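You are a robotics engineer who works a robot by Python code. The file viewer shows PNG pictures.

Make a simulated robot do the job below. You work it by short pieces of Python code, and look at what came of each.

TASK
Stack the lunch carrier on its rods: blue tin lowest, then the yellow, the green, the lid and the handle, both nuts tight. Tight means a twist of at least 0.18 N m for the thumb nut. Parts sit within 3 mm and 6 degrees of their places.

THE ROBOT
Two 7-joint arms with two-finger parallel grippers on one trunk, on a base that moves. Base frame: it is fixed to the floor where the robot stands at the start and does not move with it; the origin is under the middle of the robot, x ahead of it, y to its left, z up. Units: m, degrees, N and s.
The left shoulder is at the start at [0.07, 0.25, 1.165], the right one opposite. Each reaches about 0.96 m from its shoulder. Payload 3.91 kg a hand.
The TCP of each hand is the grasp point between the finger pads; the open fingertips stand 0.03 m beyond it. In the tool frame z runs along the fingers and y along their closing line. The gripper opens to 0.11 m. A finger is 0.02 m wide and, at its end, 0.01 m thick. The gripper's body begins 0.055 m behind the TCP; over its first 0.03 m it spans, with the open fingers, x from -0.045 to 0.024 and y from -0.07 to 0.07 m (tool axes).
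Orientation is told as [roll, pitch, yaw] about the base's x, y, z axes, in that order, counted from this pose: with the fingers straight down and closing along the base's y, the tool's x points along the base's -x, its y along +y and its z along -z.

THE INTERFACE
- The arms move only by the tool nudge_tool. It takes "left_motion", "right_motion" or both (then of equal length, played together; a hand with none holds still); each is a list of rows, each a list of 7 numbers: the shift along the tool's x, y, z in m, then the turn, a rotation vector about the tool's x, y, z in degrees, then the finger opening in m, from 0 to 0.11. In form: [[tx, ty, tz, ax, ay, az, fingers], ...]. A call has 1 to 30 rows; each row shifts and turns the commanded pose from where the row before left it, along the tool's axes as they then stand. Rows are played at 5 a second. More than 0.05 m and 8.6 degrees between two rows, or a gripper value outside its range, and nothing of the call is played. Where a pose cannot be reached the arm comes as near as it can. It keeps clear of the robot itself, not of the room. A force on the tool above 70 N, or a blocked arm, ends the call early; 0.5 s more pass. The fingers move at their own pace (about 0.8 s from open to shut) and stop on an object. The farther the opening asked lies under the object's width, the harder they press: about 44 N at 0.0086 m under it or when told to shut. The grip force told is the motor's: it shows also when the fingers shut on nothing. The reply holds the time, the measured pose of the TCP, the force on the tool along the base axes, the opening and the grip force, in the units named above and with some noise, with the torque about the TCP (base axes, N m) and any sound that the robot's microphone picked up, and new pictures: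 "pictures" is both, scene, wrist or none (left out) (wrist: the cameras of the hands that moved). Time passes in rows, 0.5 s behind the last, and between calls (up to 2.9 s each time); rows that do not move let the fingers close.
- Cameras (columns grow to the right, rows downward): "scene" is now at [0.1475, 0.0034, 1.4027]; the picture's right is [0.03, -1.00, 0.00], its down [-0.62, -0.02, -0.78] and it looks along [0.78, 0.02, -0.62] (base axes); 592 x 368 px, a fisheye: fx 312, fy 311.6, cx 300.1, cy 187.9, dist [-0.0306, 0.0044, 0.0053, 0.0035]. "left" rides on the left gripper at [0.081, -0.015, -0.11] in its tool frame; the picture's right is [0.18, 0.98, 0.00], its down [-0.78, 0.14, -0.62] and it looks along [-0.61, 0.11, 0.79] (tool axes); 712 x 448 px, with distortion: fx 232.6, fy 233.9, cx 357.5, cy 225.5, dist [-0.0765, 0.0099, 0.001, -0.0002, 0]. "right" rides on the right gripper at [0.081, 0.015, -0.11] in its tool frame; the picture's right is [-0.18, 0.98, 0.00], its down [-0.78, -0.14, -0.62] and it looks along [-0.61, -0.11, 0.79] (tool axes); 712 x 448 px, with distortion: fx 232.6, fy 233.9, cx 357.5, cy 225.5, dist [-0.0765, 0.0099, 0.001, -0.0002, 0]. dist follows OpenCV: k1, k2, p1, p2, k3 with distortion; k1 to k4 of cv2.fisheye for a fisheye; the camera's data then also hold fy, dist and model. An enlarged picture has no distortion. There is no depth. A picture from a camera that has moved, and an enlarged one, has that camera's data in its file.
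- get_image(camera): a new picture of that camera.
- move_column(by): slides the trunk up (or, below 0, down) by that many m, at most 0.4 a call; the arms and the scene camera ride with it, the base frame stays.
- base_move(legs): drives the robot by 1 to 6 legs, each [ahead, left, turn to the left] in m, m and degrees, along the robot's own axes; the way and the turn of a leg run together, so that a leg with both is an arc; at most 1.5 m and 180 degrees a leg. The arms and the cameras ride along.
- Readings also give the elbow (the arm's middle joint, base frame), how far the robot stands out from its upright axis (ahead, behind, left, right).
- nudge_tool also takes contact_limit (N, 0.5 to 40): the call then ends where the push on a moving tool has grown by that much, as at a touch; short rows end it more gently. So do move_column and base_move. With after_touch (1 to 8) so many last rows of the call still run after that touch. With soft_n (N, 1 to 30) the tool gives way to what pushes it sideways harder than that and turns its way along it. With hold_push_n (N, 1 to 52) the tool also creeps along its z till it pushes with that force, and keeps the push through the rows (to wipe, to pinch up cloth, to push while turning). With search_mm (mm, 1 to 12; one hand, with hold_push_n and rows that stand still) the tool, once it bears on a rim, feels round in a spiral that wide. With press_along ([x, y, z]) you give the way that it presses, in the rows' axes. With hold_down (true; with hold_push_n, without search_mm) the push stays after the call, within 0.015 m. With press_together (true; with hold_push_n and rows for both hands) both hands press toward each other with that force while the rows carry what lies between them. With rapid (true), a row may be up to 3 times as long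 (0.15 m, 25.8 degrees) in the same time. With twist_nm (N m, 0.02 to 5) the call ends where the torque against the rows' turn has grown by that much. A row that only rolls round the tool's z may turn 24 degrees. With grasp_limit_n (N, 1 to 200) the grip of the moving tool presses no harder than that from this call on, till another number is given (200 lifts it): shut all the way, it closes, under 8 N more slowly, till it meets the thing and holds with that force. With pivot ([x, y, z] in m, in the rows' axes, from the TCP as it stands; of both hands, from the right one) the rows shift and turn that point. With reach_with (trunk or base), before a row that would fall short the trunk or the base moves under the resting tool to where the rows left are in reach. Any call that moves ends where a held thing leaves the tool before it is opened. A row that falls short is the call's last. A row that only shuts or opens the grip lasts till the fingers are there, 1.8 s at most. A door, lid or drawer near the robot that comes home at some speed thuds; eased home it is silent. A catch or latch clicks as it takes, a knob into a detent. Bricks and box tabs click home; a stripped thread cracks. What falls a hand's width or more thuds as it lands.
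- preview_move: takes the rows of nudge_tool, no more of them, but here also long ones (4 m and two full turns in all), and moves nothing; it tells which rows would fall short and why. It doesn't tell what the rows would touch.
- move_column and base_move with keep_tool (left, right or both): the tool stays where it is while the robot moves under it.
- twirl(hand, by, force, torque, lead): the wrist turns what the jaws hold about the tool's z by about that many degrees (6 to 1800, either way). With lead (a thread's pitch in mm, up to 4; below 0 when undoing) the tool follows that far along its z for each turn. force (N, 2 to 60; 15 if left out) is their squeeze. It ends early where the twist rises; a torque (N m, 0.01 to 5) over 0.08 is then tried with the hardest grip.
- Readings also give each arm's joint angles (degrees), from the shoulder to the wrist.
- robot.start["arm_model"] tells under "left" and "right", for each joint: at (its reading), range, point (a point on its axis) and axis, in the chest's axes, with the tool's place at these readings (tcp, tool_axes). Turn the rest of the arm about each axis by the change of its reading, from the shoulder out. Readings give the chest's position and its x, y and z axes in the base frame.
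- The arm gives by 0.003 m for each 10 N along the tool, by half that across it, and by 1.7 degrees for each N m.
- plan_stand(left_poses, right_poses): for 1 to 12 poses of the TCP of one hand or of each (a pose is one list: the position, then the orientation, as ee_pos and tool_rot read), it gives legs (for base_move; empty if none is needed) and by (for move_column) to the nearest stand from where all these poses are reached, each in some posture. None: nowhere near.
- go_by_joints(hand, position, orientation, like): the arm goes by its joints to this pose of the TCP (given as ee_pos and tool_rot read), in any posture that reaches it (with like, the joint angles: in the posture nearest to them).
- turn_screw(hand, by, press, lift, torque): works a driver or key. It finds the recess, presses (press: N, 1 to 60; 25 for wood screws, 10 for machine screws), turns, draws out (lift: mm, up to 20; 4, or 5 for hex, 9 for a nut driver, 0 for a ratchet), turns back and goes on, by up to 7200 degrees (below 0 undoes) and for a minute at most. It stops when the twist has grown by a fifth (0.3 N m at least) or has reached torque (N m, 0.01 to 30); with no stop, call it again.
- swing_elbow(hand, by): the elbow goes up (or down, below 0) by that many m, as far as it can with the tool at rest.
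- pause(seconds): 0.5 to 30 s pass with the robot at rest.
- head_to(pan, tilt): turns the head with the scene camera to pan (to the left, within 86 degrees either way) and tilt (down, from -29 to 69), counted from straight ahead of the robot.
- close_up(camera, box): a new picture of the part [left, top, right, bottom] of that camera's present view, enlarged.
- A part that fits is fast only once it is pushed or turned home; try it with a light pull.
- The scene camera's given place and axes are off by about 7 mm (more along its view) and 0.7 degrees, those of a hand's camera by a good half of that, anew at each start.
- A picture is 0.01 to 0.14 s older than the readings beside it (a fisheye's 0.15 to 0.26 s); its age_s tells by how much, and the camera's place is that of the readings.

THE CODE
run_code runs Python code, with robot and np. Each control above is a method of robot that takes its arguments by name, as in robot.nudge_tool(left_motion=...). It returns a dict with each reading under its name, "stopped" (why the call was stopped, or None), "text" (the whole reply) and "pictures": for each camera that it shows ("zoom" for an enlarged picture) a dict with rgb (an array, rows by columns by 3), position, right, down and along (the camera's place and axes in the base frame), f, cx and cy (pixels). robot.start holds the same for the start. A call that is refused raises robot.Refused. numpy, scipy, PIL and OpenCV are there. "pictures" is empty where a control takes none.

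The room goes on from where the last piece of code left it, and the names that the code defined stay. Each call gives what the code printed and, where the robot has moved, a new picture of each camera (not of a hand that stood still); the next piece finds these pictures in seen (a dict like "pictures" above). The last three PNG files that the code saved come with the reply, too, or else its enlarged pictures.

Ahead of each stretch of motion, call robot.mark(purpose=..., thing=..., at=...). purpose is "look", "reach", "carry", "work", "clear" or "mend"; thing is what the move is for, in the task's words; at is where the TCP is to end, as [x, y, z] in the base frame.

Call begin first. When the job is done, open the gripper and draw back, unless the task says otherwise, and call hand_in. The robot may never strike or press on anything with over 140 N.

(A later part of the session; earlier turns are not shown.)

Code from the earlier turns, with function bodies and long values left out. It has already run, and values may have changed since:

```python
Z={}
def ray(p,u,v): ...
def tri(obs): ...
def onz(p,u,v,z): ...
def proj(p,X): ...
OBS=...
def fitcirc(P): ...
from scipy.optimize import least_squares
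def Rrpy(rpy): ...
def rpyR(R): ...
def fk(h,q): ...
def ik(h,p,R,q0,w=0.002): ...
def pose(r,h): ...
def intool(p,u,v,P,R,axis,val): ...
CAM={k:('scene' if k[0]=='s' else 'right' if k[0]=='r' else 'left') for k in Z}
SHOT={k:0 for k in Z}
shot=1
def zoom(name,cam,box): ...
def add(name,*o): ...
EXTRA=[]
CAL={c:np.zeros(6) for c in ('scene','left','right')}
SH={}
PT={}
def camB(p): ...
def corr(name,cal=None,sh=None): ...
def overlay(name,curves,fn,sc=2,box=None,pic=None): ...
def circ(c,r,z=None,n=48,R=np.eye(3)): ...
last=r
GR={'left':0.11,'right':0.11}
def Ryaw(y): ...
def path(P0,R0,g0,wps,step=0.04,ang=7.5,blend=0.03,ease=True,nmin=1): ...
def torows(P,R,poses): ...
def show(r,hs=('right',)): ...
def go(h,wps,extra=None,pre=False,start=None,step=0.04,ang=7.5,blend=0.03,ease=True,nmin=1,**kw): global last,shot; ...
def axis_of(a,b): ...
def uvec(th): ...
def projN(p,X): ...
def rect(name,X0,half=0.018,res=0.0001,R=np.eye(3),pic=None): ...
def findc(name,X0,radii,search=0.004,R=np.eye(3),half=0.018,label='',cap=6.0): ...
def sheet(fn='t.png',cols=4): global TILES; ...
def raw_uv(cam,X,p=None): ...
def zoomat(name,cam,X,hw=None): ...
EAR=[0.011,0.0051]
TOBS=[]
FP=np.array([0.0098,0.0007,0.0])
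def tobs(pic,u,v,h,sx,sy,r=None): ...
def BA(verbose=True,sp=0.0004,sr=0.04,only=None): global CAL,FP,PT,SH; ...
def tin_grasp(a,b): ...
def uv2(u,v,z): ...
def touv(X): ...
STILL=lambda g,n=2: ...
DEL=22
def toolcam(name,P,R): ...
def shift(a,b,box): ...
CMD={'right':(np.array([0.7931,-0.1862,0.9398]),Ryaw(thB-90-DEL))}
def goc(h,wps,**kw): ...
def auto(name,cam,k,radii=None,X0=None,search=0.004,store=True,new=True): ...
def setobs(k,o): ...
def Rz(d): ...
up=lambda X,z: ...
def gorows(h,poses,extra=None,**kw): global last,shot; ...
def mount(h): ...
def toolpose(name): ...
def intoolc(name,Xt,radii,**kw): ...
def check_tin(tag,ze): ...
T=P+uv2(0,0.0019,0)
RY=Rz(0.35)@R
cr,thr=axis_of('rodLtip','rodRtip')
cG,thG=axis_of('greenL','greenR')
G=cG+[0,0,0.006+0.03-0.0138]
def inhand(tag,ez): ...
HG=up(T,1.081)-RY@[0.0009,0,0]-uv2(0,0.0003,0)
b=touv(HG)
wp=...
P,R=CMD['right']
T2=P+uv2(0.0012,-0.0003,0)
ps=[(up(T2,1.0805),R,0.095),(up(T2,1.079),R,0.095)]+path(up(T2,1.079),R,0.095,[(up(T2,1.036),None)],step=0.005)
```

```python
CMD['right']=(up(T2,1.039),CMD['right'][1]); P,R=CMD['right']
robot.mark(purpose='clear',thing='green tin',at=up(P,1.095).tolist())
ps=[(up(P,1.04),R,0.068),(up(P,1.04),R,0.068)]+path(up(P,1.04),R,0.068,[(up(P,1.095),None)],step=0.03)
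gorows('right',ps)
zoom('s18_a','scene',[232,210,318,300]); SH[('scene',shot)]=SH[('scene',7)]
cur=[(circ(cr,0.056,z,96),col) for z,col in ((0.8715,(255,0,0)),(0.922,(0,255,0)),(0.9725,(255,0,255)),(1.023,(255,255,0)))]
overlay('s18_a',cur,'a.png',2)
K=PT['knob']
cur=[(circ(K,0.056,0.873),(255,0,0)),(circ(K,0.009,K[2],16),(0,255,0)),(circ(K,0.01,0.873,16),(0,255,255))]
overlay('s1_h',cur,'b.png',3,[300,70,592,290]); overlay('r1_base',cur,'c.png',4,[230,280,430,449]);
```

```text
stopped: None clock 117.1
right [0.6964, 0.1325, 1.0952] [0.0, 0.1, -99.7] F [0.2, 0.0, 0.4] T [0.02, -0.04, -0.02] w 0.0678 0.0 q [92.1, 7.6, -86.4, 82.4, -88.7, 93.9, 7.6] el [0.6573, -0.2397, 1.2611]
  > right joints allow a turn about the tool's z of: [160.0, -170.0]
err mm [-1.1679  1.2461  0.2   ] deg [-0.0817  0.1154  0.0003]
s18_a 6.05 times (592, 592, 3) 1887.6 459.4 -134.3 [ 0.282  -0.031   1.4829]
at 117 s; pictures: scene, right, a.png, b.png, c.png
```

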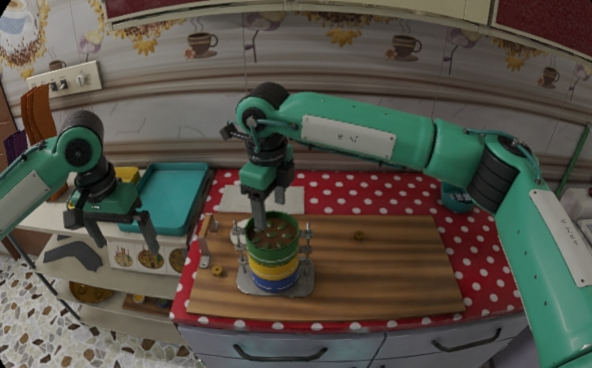

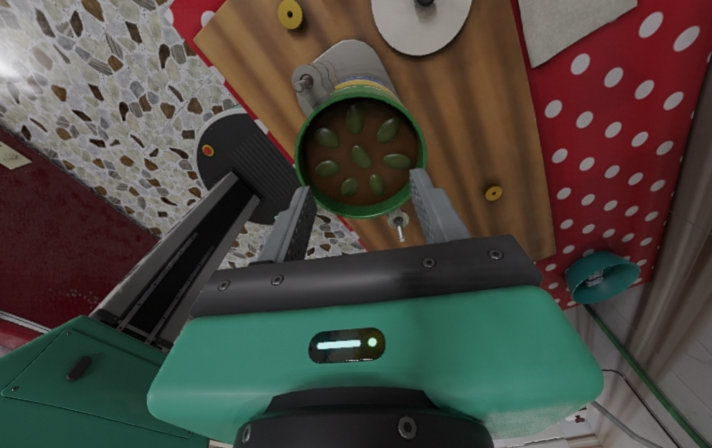

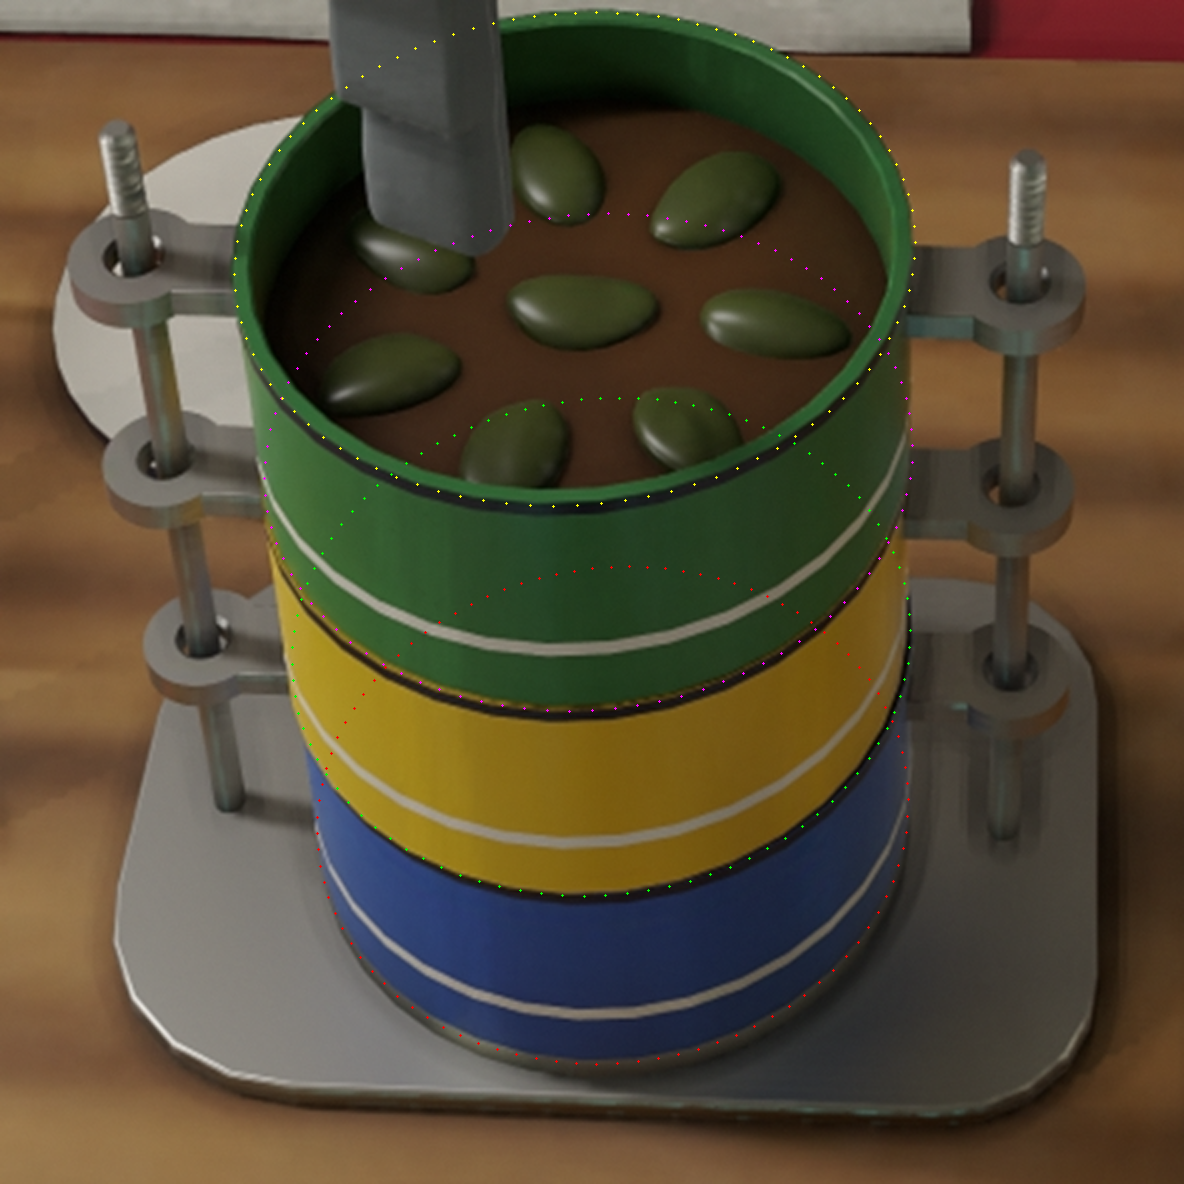

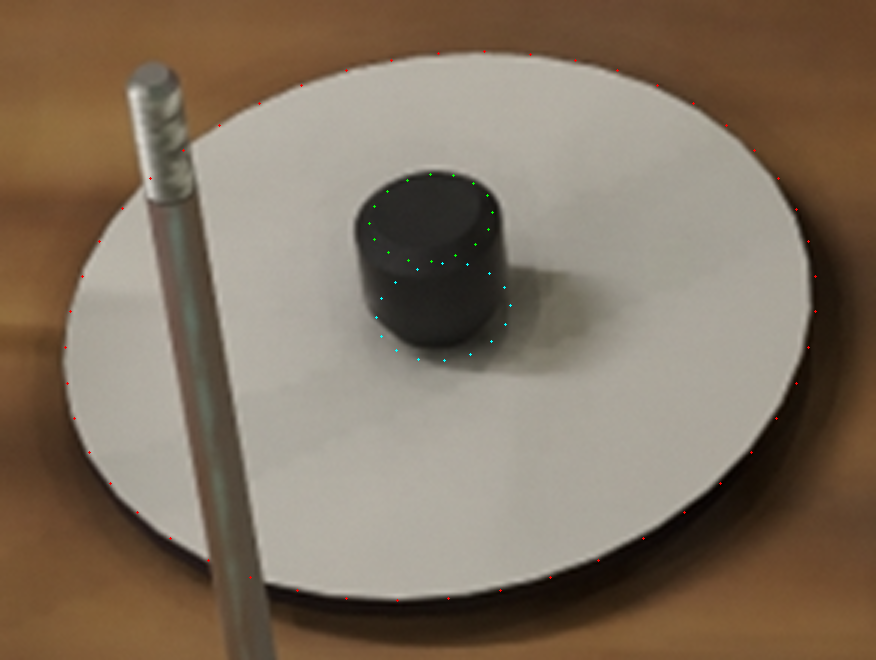

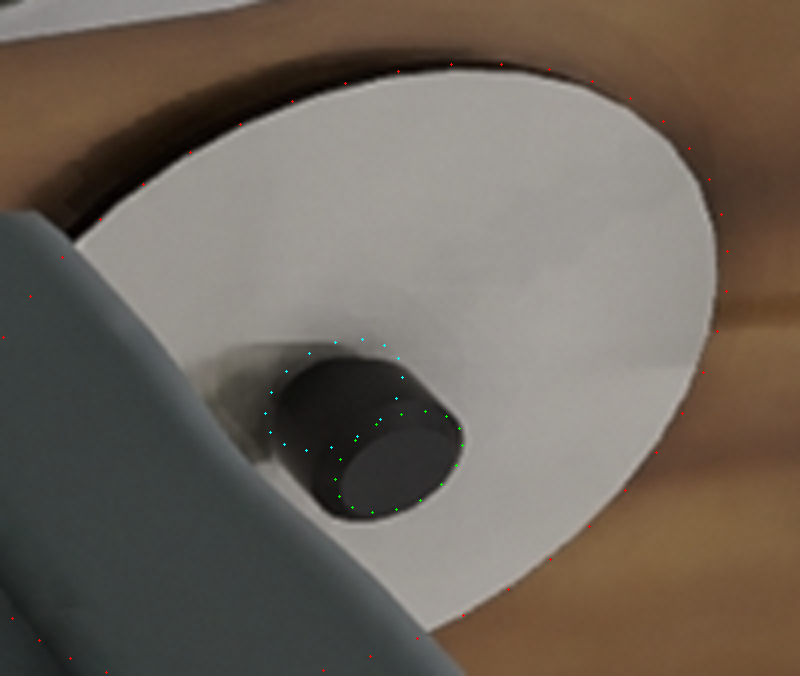

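```python
for k in ('nut1','nut2'): auto('r18_'+k,'right',k)
zoom('r18_a','right',[275,60,435,250])
for k in ('rodLtip','rodRtip'):
    zoomat('r18_'+k,'right',PT[k]); o,X=findc('r18_'+k,PT[k],[0.0019],search=0.003,half=0.009,label=k); print(k,1000*(X-PT[k])); add(k,o)
    o,X=findc('s18_a',PT[k],[0.0019],search=0.001,half=0.009,label=k); print(k,1000*(X-PT[k])); add(k,o)
PT['gL18']=up(PT['rodLtip'],1.0172); PT['gR18']=up(PT['rodRtip'],1.0172)
auto('s18_a','scene','gL18',new=False); auto('s18_a','scene','gR18',new=False); auto('r18_rodLtip','right','gL18',new=False); auto('r18_rodRtip','right','gR18',new=False)
auto('s18_nut2','scene','nut2')
sheet()
CMD['left']=(np.array([0.5127,0.3412,1.1197]),Rrpy([0,0.1,13.05])); print(pose(last,'left')[0])
def go2(wl,wr,step=0.04,blend=0.025,el=None,er=None,pre=False,**kw):
    global last,shot
    a=path(*CMD['left'],GR['left'],wl,step,7.5,blend); b=path(*CMD['right'],GR['right'],wr,step,7.5,blend); n=max(len(a),len(b))
    a=path(*CMD['left'],GR['left'],wl,step,7.5,blend,nmin=n); b=path(*CMD['right'],GR['right'],wr,step,7.5,blend,nmin=n)
    ra=torows(*CMD['left'],a)+(el or []); rb=torows(*CMD['right'],b)+(er or [])
    if pre: print(len(ra),robot.preview_move(left_motion=ra,right_motion=rb)['text']); return
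    r=robot.nudge_tool(left_motion=ra,right_motion=rb,**kw); last=r; shot+=1; GR['left']=ra[-1][6]; GR['right']=rb[-1][6]; show(r,('left','right'))
    for h,ps in (('left',a),('right',b)):
        CMD[h]=ps[-1][:2] if r['stopped'] is None else pose(r,h); print(h,'err mm',1000*(pose(r,h)[0]-ps[-1][0]))
    return r
K=PT['knob']; N2=PT['nut2']
wl=[(uv2(0.77,0.13,1.09),Ryaw(-30),0.05),(up(K,0.99),Ryaw(-40),0.045),(up(K,0.957),None,0.045)]
P,R=CMD['right']
wr=[(up(0.55*P+0.45*N2,1.095),None,0.06),(up(N2,0.99),Ryaw(thr-45),0.05),(up(N2,0.945),None,0.05)]
go2(wl,wr,pre=True)
robot.mark(purpose='reach',thing='lid',at=up(K,0.907).tolist())
go2(wl,wr,el=STILL(0.045,1),er=STILL(0.05,1));
```

```text
nut1 r18_nut1 [-0.6  0.   0. ]
nut2 r18_nut2 [-1.2  0.6  0. ]
r18_a 2.27 times (449, 712, 3) 527.8 361.9 393.3 [0.7245 0.2093 1.2045]
rodLtip [-0.3  0.4  0. ]
rodLtip [ 0.  -0.2  0. ]
rodRtip [-0.6  1.3  0. ]
rodRtip [-0.2 -0.2  0. ]
gL18 s18_a [-0.7  0.1  0. ]
gR18 s18_a [-0.4  0.5  0. ]
gL18 r18_rodLtip [-0.2  0.9  0. ]
gR18 r18_rodRtip [-0.1  2.4  0. ]
nut2 s18_nut2 [-0.2 -0.2  0. ]
[0.5136 0.3436 1.1202]
15 every row is in reach
stopped: None clock 121.4
left [0.8032, 0.235, 0.9592] [-0.2, 0.1, -40.0] F [1.2, 0.3, -0.6] T [0.0, -0.03, 0.0] w 0.0458 0.1 q [75.4, 23.6, -78.2, 69.5, 75.4, -90.5, -8.7] el [0.472, 0.4122, 1.1537]
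right [0.8721, -0.0452, 0.9458] [0.0, 0.3, -32.8] F [0.7, 0.0, -0.1] T [-0.02, 0.01, 0.0] w 0.0505 0.0 q [81.4, 23.3, -91.3, 68.1, -95.6, 82.5, -88.9] el [0.6552, -0.3487, 1.1905]
  > left joints allow a turn about the tool's z of: [160.0, -200.0]
  > right joints allow a turn about the tool's z of: [260.0, -80.0]
left err mm [-0.1557  0.6861  2.2   ]
right err mm [0.0563 1.9654 0.8   ]
at 121 s; pictures: scene, right, left, t.png
```

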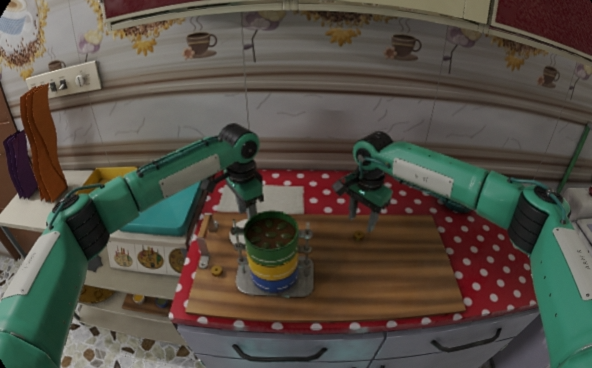

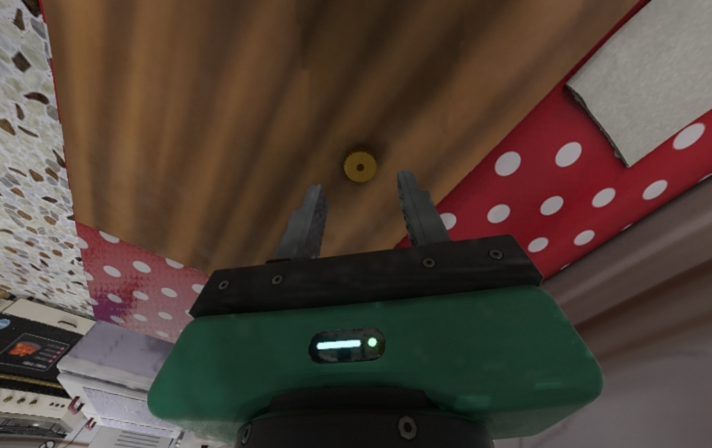

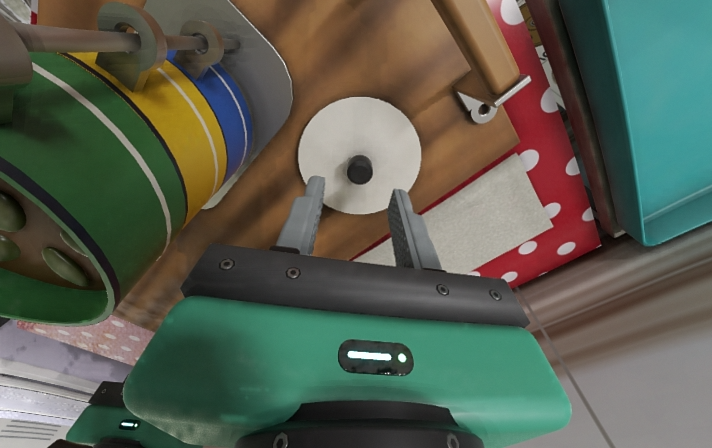

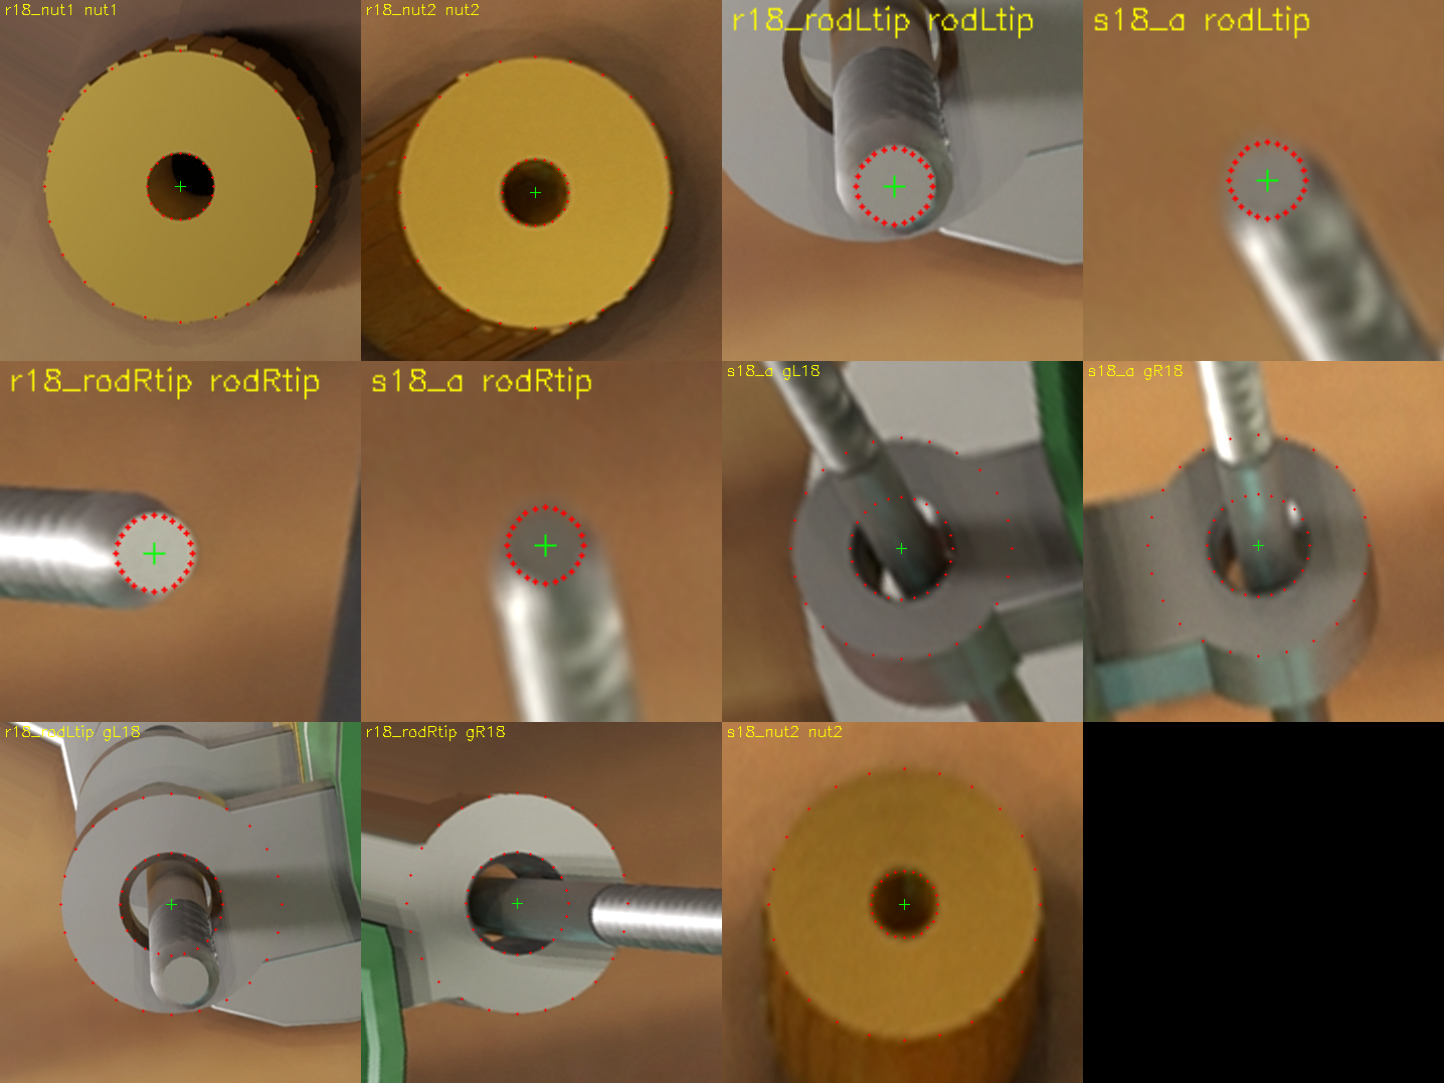

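```python
zoom('l19_a','left',[290,90,430,222]); zoomat('r19_n','right',PT['nut2'],40)
auto('r19_n','right','nut2',new=False)
PT['lid']=up(PT['knob'],0.8735); OBS['knob']=[]
for n in ('s_base','s1_base','s1_h','r1_base','r_b2','l19_a'):
    o,X=findc(n,PT['lid'],[0.0555],half=0.062,search=0.003,label='lid'); add('lid',o); print(n,1000*(X-PT['lid']))
    o,X=findc(n,up(PT['knob'],0.893),[0.0075],search=0.003,label='knob'); print(n,'knob',1000*(X-up(PT['knob'],0.893))); add('knob',o)
OBS['hh2']=[]; X0=up(PT['hh2'],0.867)
zoomat('l19_h','left',X0)
for n in ('l19_h','r1_base','s1_h'):
    o,X=findc(n,X0,EAR,search=0.005,label='hh2'); print(n,X); add('hh2',o)
sheet()
P,R=toolpose('l19_a'); w=last['left_gripper_width']
zoom('l19_f','left',[300,165,420,235])
tips=[P+R@[sx*FP[0],sy*(w/2+FP[1]),0.03+FP[2]] for sx in (-1,1) for sy in (-1,1)]
overlay('l19_f',[(np.array(tips),(255,0,0))],'a.png',2);
```

```text
l19_a 3.30 times (449, 712, 3) 767.0 347.2 460.5 [0.7333 0.2753 1.0686]
nut2 r19_n [-1.1  1.4  0. ]
s_base [-1.5  0.1  0. ]
s_base knob [1.1 0.9 0. ]
s1_base [-0.6  0.   0. ]
s1_base knob [1.5 0.6 0. ]
s1_h [-0.6  0.1  0. ]
s1_h knob [1.7 0.8 0. ]
r1_base [ 0.2 -1.   0. ]
r1_base knob [2.  0.2 0. ]
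r_b2 [-0.3 -0.6  0. ]
r_b2 knob [2.  0.6 0. ]
l19_a [2.3 1.5 0. ]
l19_a knob [-3.  -2.6  0. ]
l19_h [0.817  0.3487 0.867 ]
r1_base [0.8155 0.3491 0.867 ]
s1_h [0.8101 0.3418 0.867 ]
l19_f 5.87 times (449, 712, 3) 1364.9 340.8 375.1 [0.7333 0.2753 1.0686]
at 121 s; pictures: t.png, a.png
```

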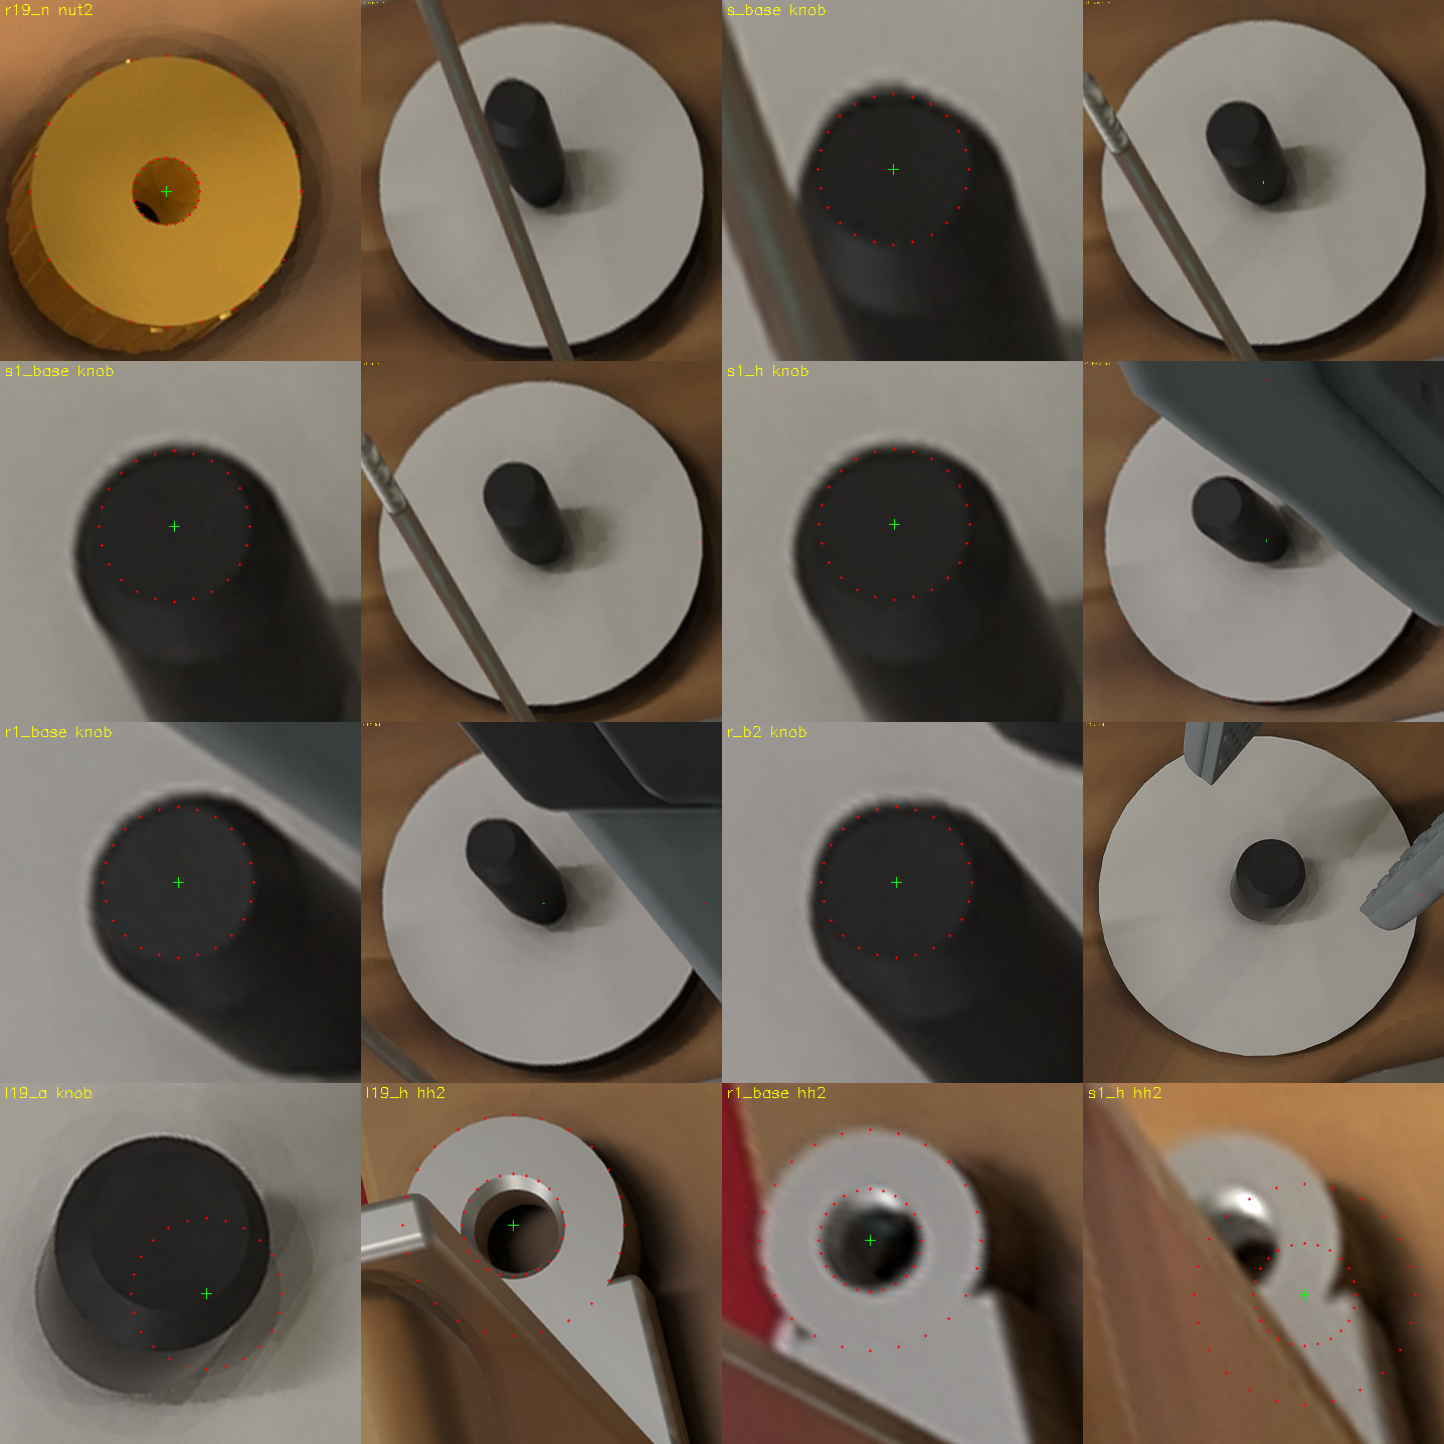

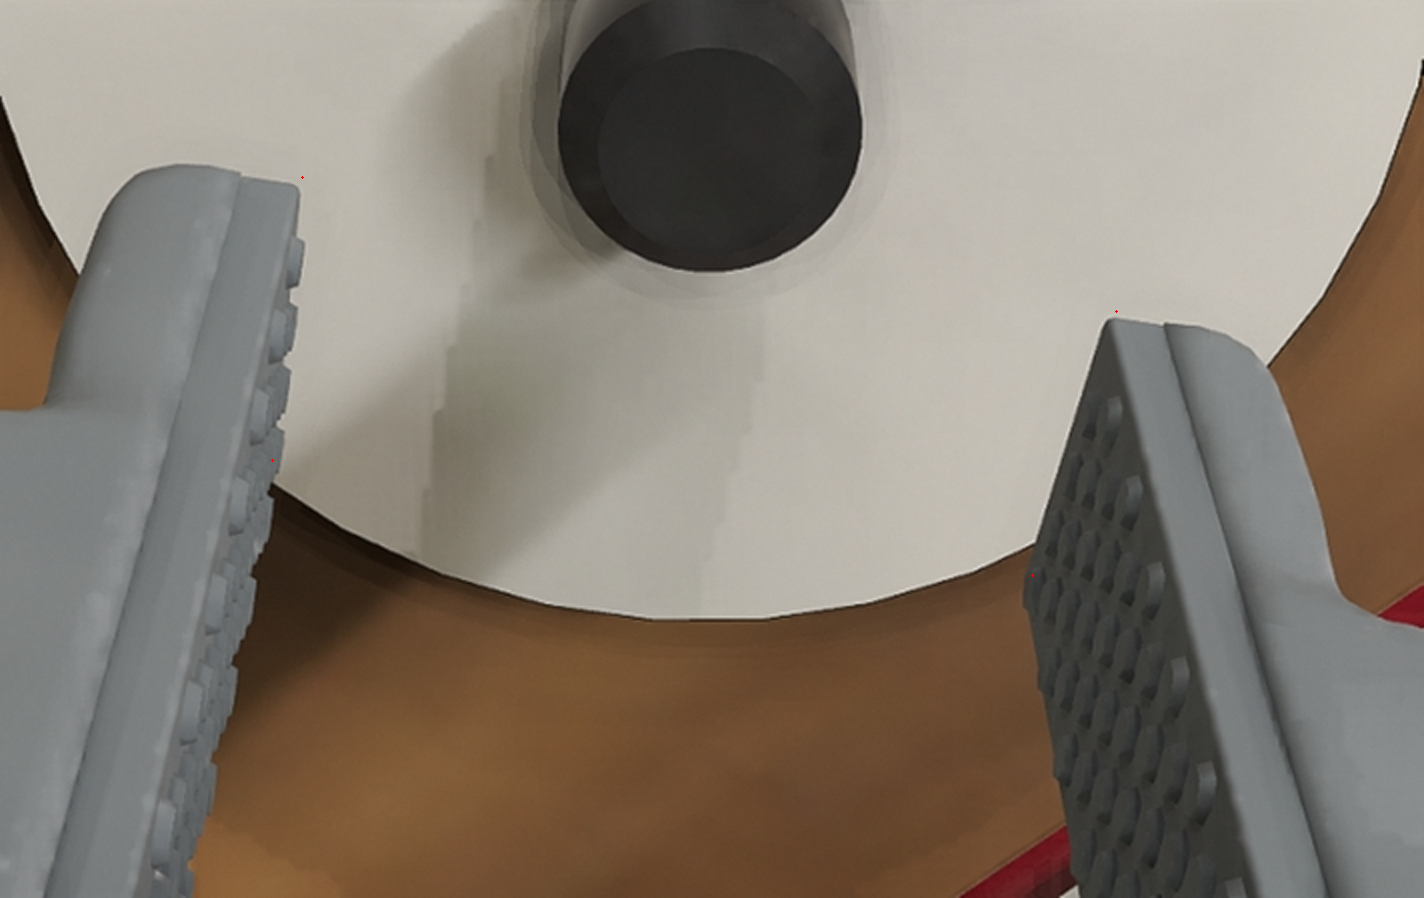

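```python
OBS['hh2']=[o for o in OBS['hh2'] if o[0]!='s1_h']; OBS['knob']=[o for o in OBS['knob'] if o[0]!='l19_a']
add('knob',('l19_f',711/2,151/2))
def tobs_own(pic,u,v,w,sx,sy):
    n=pic+'_t'; Z[n]=Z[pic]; CAM[n]=CAM[pic]; SHOT[n]=-1; SH[(CAM[n],-1)]=np.zeros(6)
    P,R=toolpose(n); TOBS.append((n,u,v,CAM[pic],P,R,w,sx,sy))
TOBS=[t for t in TOBS if t[0]=='s2_b']
for u,v,sx,sy in ((487,341,1,-1),(953,266,1,1),(549,567,-1,-1)): tobs_own('r2_f',u/2,v/2,0.0299,sx,sy)
for u,v,sx,sy in ((299,185,1,-1),(1110,318,1,1),(1026,581,-1,1)): tobs_own('l19_f',u/2,v/2,0.0451,sx,sy)
import inspect
_lsq=least_squares
EXTRA.append(lambda X:np.r_[(X['lid']-X['knob'])[:2]/0.0003,(X['hh1']-X['hh2'])[2]/0.0003,(X['gL18']-X['gR18'])[2]/0.0003])
def BA(verbose=True,sp=0.0009,sr=0.08,only=None):
    global CAL,SH,PT,FP
    names=[k for k in OBS if len({(CAM[o[0]],SHOT[o[0]]) for o in OBS[k]})>=2]
    pics=sorted({o[0] for k in names for o in OBS[k]}|{t[0] for t in TOBS}); shots=sorted({(CAM[n],SHOT[n]) for n in pics if SHOT[n]>=0}); cams=['scene','left','right']
    x0=np.r_[FP,np.concatenate([CAL[c] for c in cams]),np.concatenate([SH.get(s,np.zeros(6)) for s in shots]),np.concatenate([PT[k] if k in PT else tri(OBS[k])[0] for k in names])]
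    def un(x):
        fp=x[:3]; x=x[3:]
        cal={c:x[6*i:6*i+6] for i,c in enumerate(cams)}; sh={s:x[18+6*i:24+6*i] for i,s in enumerate(shots)}; b=18+6*len(shots)
        return cal,sh,{k:x[b+3*i:b+3*i+3] for i,k in enumerate(names)},fp
    cache={}; z6=np.zeros(6)
    def cc(n,cal,sh):
        key=(n,cal[CAM[n]].tobytes(),sh.get((CAM[n],SHOT[n]),z6).tobytes())
        if key not in cache: cache[key]=corr(n,cal,sh)
        return cache[key]
    def f(x,det=False):
        cal,sh,X,fp=un(x); C={n:cc(n,cal,sh) for n in pics}; res=[];D={}
        for k in names:
            for n,u,v in OBS[k]:
                e=proj(C[n],X[k])-[u,v]; D[(k,n)]=e
                mm=Z[n]['f']/np.linalg.norm(X[k]-Z[n]['position'])/1000
                res.append(e/np.hypot(0.8,0.15*mm))
        for n,u,v,h,P,R,w,sx,sy in TOBS:
            Xf=P+R@[sx*fp[0],sy*(w/2+fp[1]),0.03+fp[2]]
            e=proj(C[n],Xf)-[u,v]; D[('tip',n,sx,sy)]=e; mm=Z[n]['f']/np.linalg.norm(Xf-Z[n]['position'])/1000
            res.append(e/np.hypot(0.8,(0.2 if SHOT[n]<0 else 0.8)*mm))
        if det: return D
        res.append((fp-[0.0098,0.0007,0])/[0.0004,0.0005,0.0005])
        for c in cams:
            s=1 if c=='scene' else 0.6
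            res.append(cal[c]/(s*np.r_[0.004,0.004,0.006,[np.radians(0.45)]*3]))
        for s in shots: res.append(sh[s]/np.r_[[sp]*3,[np.radians(sr)]*3]*(2 if s[0]=='scene' else 1))
        for e in EXTRA: res.append(e(X))
        return np.concatenate(res)
    s=least_squares(f,x0,x_scale=0.001,loss='soft_l1',f_scale=2.0,max_nfev=8)
    CAL,SH_,PT_,FP=un(s.x); PT.update(PT_); SH.update(SH_); cov=np.linalg.inv(s.jac.T@s.jac); _,_,SD,_=un(np.sqrt(np.diag(cov)))
    if verbose:
        print('cost',s.cost,len(s.fun),len(x0),'FP',FP*1000)
        for c in cams: print(c,CAL[c][:3]*1000,np.degrees(CAL[c][3:]))
        for k,v in SH_.items():
            if k[1]>=shot-2: print(k,np.round(v[:3]*1000,2),np.round(np.degrees(v[3:]),3))
        for k in (only or names): print(k,PT[k],np.round(SD[k]*1000,1))
        print('big',{k:np.round(e,1).tolist() for k,e in f(s.x,True).items() if np.linalg.norm(e)>3})
BA(only=['rodLtip','rodRtip','gL18','gR18','lid','knob','hh1','hh2','topA','topB','nut1','nut2'])
print(np.linalg.norm(PT['hh1']-PT['hh2']),'left tool',toolpose('l19_a')[0],CMD['left'][0],'right',toolpose('r19_n')[0],CMD['right'][0])
```

```text
cost 67.66674531885536 416 192 FP [9.5368 1.2136 0.0354]
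scene [-1.1904  2.0271  6.8707] [ 0.3493  0.3746 -0.2884]
left [-0.4596  0.369  -3.3865] [0.1411 0.1815 0.0349]
right [-1.7255  3.5601 -2.6388] [ 0.086  -0.218  -0.4379]
('left', 19) [-1.42 -1.13 -0.36] [-0.014  0.018 -0.006]
('right', 18) [ 0.82 -0.29  0.71] [ 0.006 -0.015  0.01 ]
('right', 19) [ 0.58 -0.71  0.4 ] [-0.009 -0.008 -0.001]
('scene', 18) [ 0.12 -0.03 -0.22] [ 0.009 -0.007  0.001]
rodLtip [0.6807 0.2038 1.0461] [0.5 0.4 0.9]
rodRtip [0.7127 0.0593 1.0461] [0.5 0.4 0.9]
gL18 [0.6808 0.2043 1.0168] [0.5 0.4 1. ]
gR18 [0.7131 0.0601 1.0167] [0.5 0.4 0.9]
lid [0.8038 0.2347 0.8726] [0.8 0.5 1.2]
knob [0.8043 0.2347 0.8935] [0.8 0.5 1.1]
hh1 [0.6713 0.3135 0.8679] [0.7 0.5 1.1]
hh2 [0.8137 0.3461 0.8696] [1.  1.2 1.7]
topA [0.7037 0.3107 0.9334] [0.7 0.5 1. ]
topB [0.6977 0.331  0.9336] [0.7 0.6 1.1]
nut1 [0.6623 0.27   0.8754] [0.6 0.4 1. ]
nut2 [ 0.8717 -0.0471  0.8754] [0.6 0.5 1. ]
big {('hh2', 'l19_h'): [-3.9, 0.0], ('tip', 'l19_f_t', 1, -1): [3.7, 0.6]}
0.14600923561721268 left tool [0.8031 0.2335 0.9579] [0.8034 0.2343 0.957 ] right [ 0.8716 -0.0467  0.945 ] [ 0.872  -0.0472  0.945 ]
at 121 s; pictures: none, as the robot has not moved
```

```python
G=np.array([0.8042,0.2352,0.9055])
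robot.mark(purpose='reach',thing='lid',at=G.tolist())
goc('left',[(G,None,0.036)],step=0.02,extra=STILL(0.0,3))
zoom('l20_a','left',[265,95,455,250])
P,R=toolpose('l20_a'); print(P,rpyR(R)); lz=P[2]-PT['lid'][2]
print('lid in tool',intoolc('l20_a',[0,0,lz],[0.0555],half=0.062,search=0.003)); sheet()
```

```text
stopped: None clock 123.6
left [0.8046, 0.2359, 0.908] [0.0, 0.2, -40.1] F [-0.1, 0.1, 0.4] T [0.05, -0.05, 0.03] w 0.0206 43.8 q [71.6, 22.4, -79.1, 66.6, 72.8, -86.5, -10.1] el [0.4705, 0.4053, 1.1304]
  > left_mean force: [-0.17, 0.5, -0.06]
  > right_mean force: [0.11, -0.02, -0.04]
  > left joints allow a turn about the tool's z of: [160.0, -190.0]
err mm [0.4 0.7 2.5] deg [ 0.1287  0.1531 -0.1   ]
l20_a 2.81 times (449, 712, 3) 653.8 348.3 379.7 [0.7336 0.276  1.0177]
[0.8048 0.2354 0.9074] [ -0.0725   0.1967 -40.1516]
lid in tool [ 0.0002 -0.0007  0.0348]
at 124 s; pictures: scene, left, t.png
```

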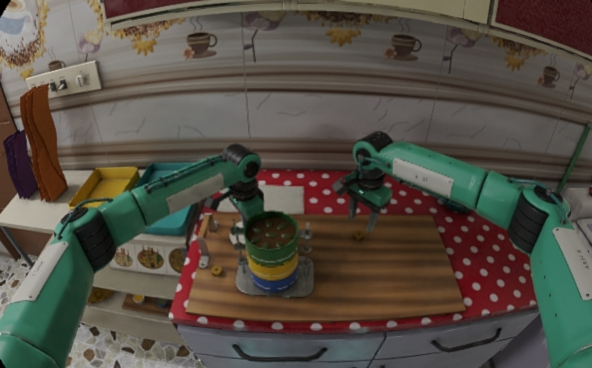

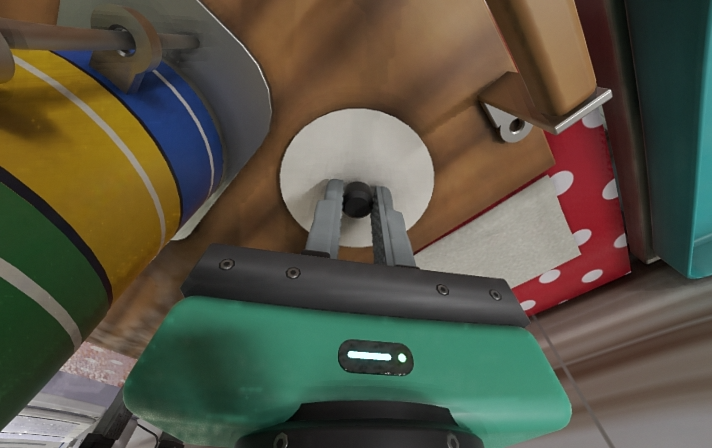

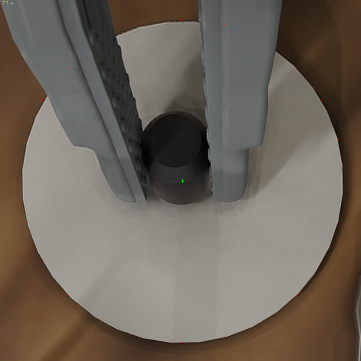

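```python
add('lid',findc('l20_a',PT['lid'],[0.0555],half=0.062,search=0.003)[0]); auto('l20_h','left','hh2',X0=up(PT['hh2'],0.868)); TILES=[]
P,R=CMD['left']; cg=(PT['gL18']+PT['gR18'])/2
HL=up(cg,1.074)-R@[0.0002,-0.0005,0]; b=touv(HL)
wp=[(up(P,1.04),None),(uv2(0.81,0.01,1.10),None),(uv2(b[0]+0.01,b[1],1.103),None),(HL,None)]
robot.mark(purpose='carry',thing='lid',at=up(HL,1.06).tolist())
goc('left',wp,step=0.035,blend=0.018,extra=STILL(0.0,2))
zoom('l21_a','left',[265,75,475,250]); zoom('s21_a','scene',[225,195,322,292]); SH[('scene',shot)]=SH[('scene',18)]
```

```text
hh2 l20_h [1.7 2.2 0. ]
stopped: None clock 126.6
left [0.6974, 0.1328, 1.077] [-0.1, 0.1, -40.1] F [0.1, -0.9, -0.8] T [0.01, 0.0, -0.03] w 0.0206 43.8 q [83.0, 25.6, -77.3, 96.1, 84.5, -100.1, 16.2] el [0.4702, 0.4228, 1.2032]
  > left_mean force: [0.08, 0.02, -0.61]
  > right_mean force: [0.3, -0.55, 0.09]
  > left joints allow a turn about the tool's z of: [180.0, -160.0]
err mm [0.0108 0.3357 3.    ] deg [-0.0122  0.1409 -0.0999]
l21_a 2.45 times (449, 712, 3) 570.6 322.5 388.1 [0.6259 0.1724 1.1875]
s21_a 5.69 times (592, 592, 3) 1773.8 458.7 -40.6 [ 0.284  -0.0331  1.4833]
at 127 s; pictures: scene, left, 190_zoom.png, 192_zoom.png, 193_zoom.png
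```

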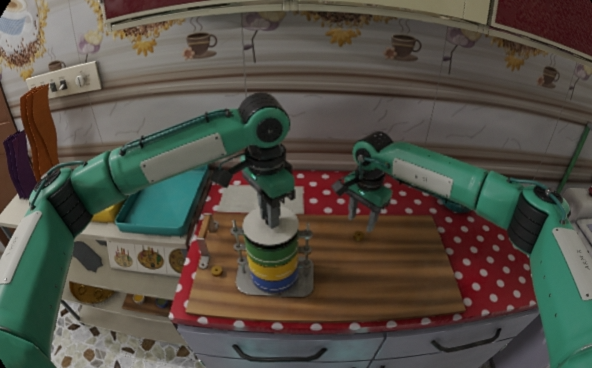

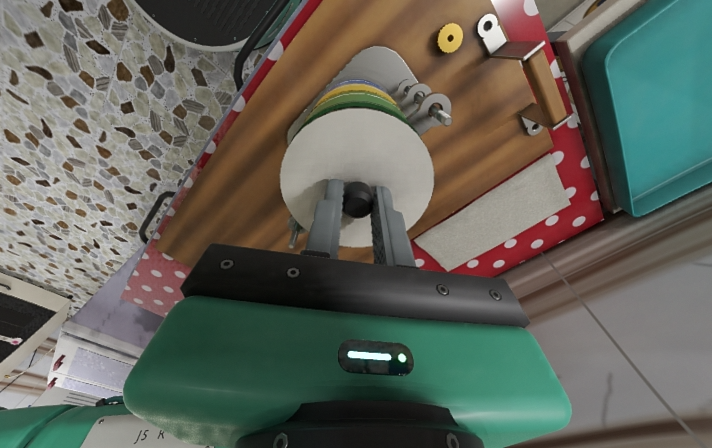

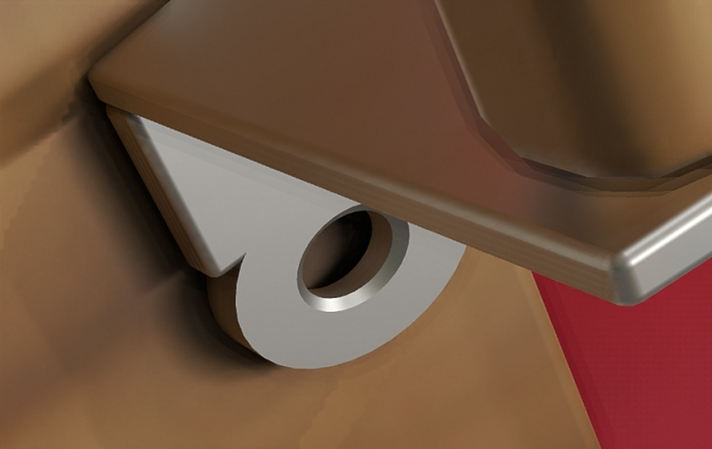

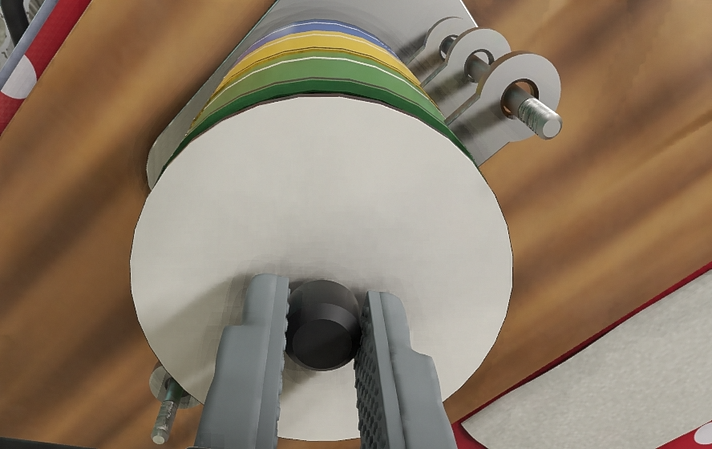

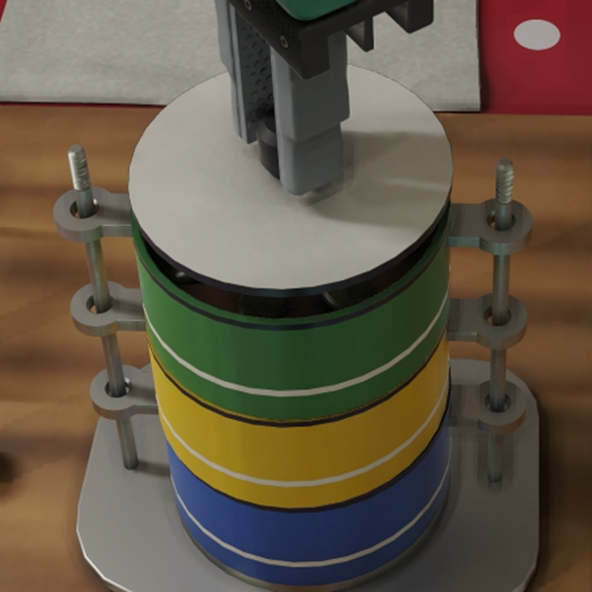

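```python
for k in ('rodLtip','rodRtip'):
    zoomat('l21_'+k,'left',PT[k]); o,X=findc('l21_'+k,PT[k],[0.002],search=0.003,half=0.009,label=k); print(k,1000*(X-PT[k])); add(k,o)
    o,X=findc('s21_a',PT[k],[0.002],search=0.0012,half=0.009,label=k); print(k,1000*(X-PT[k])); add(k,o)
auto('s21_a','scene','gL18',new=False); auto('s21_a','scene','gR18',new=False); auto('l21_rodLtip','left','gL18',new=False)
for k in ('nut1','hh1'): auto('l21_'+k,'left',k)
auto('l21_hh2','left','hh2',X0=np.array([0.8155,0.3485,0.868]))
auto('s21_nut1','scene','nut1'); auto('s21_nut1','scene','hh1',new=False)
PT['lid21']=up(cg,1.042)
for n in ('s21_a','l21_a'):
    o,X=findc(n,PT['lid21'],[0.0555],half=0.062,search=0.004,label='lid'); add('lid21',o); print(n,1000*(X-PT['lid21']))
sheet(cols=5)
PT['hh2']=np.array([0.8155,0.3485,0.868])
BA(only=['rodLtip','rodRtip','gL18','gR18','lid21','hh1','hh2','topA','topB','nut1'])
cg=(PT['gL18']+PT['gR18'])/2; print('lid off',1000*(PT['lid21']-cg),np.linalg.norm(PT['hh1']-PT['hh2']))
```

```text
rodLtip [-0.1 -0.8  0. ]
rodLtip [0.2 0.1 0. ]
rodRtip [ 0. -2.  0.]
rodRtip [0. 0. 0.]
gL18 s21_a [-0.3  0.   0. ]
gR18 s21_a [-0.2  0.1  0. ]
gL18 l21_rodLtip [-0.5 -0.8  0. ]
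nut1 l21_nut1 [-0.7 -0.5  0. ]
hh1 l21_hh1 [-0.5 -0.7  0. ]
hh2 l21_hh2 [-0.8 -0.4  0. ]
nut1 s21_nut1 [0.2 0.3 0. ]
hh1 s21_nut1 [0.  0.2 0. ]
s21_a [-1.5 -1.5  0. ]
l21_a [-0.6 -0.9  0. ]
cost 56.62190688626594 466 213 FP [9.5507 1.2874 0.0229]
scene [-1.1896  2.0264  6.6823] [ 0.3511  0.3756 -0.2928]
left [-0.261   0.3264 -3.4453] [0.1316 0.1733 0.0444]
right [-1.8547  3.6471 -2.785 ] [ 0.0965 -0.2258 -0.4372]
('left', 19) [-1.61 -0.53  0.65] [-0.001  0.017 -0.007]
('left', 20) [-0.25  0.   -0.24] [-0.004  0.004  0.007]
('left', 21) [ 0.48  0.76 -0.96] [ 0.    -0.009 -0.015]
('right', 19) [ 0.71 -0.73  0.44] [-0.011 -0.011 -0.   ]
('scene', 21) [ 0.09  0.01 -0.06] [-0.004 -0.007  0.002]
rodLtip [0.6807 0.2037 1.0462] [0.5 0.4 0.9]
rodRtip [0.7125 0.0592 1.0463] [0.4 0.3 0.9]
gL18 [0.6806 0.2043 1.0167] [0.5 0.4 0.9]
gR18 [0.713  0.0601 1.0167] [0.5 0.4 0.9]
lid21 [0.6968 0.1318 1.0408] [0.8 0.5 1.2]
hh1 [0.6714 0.3135 0.8678] [0.6 0.4 1. ]
hh2 [0.815  0.3484 0.8679] [0.7 0.6 1.1]
topA [0.7036 0.3107 0.9335] [0.7 0.5 1. ]
topB [0.6976 0.331  0.9338] [0.7 0.5 1. ]
nut1 [0.6622 0.27   0.8756] [0.5 0.4 1. ]
big {}
lid off [ 0.0052 -0.4305 24.1421] 0.1477649295155447
at 127 s; pictures: t.png
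```

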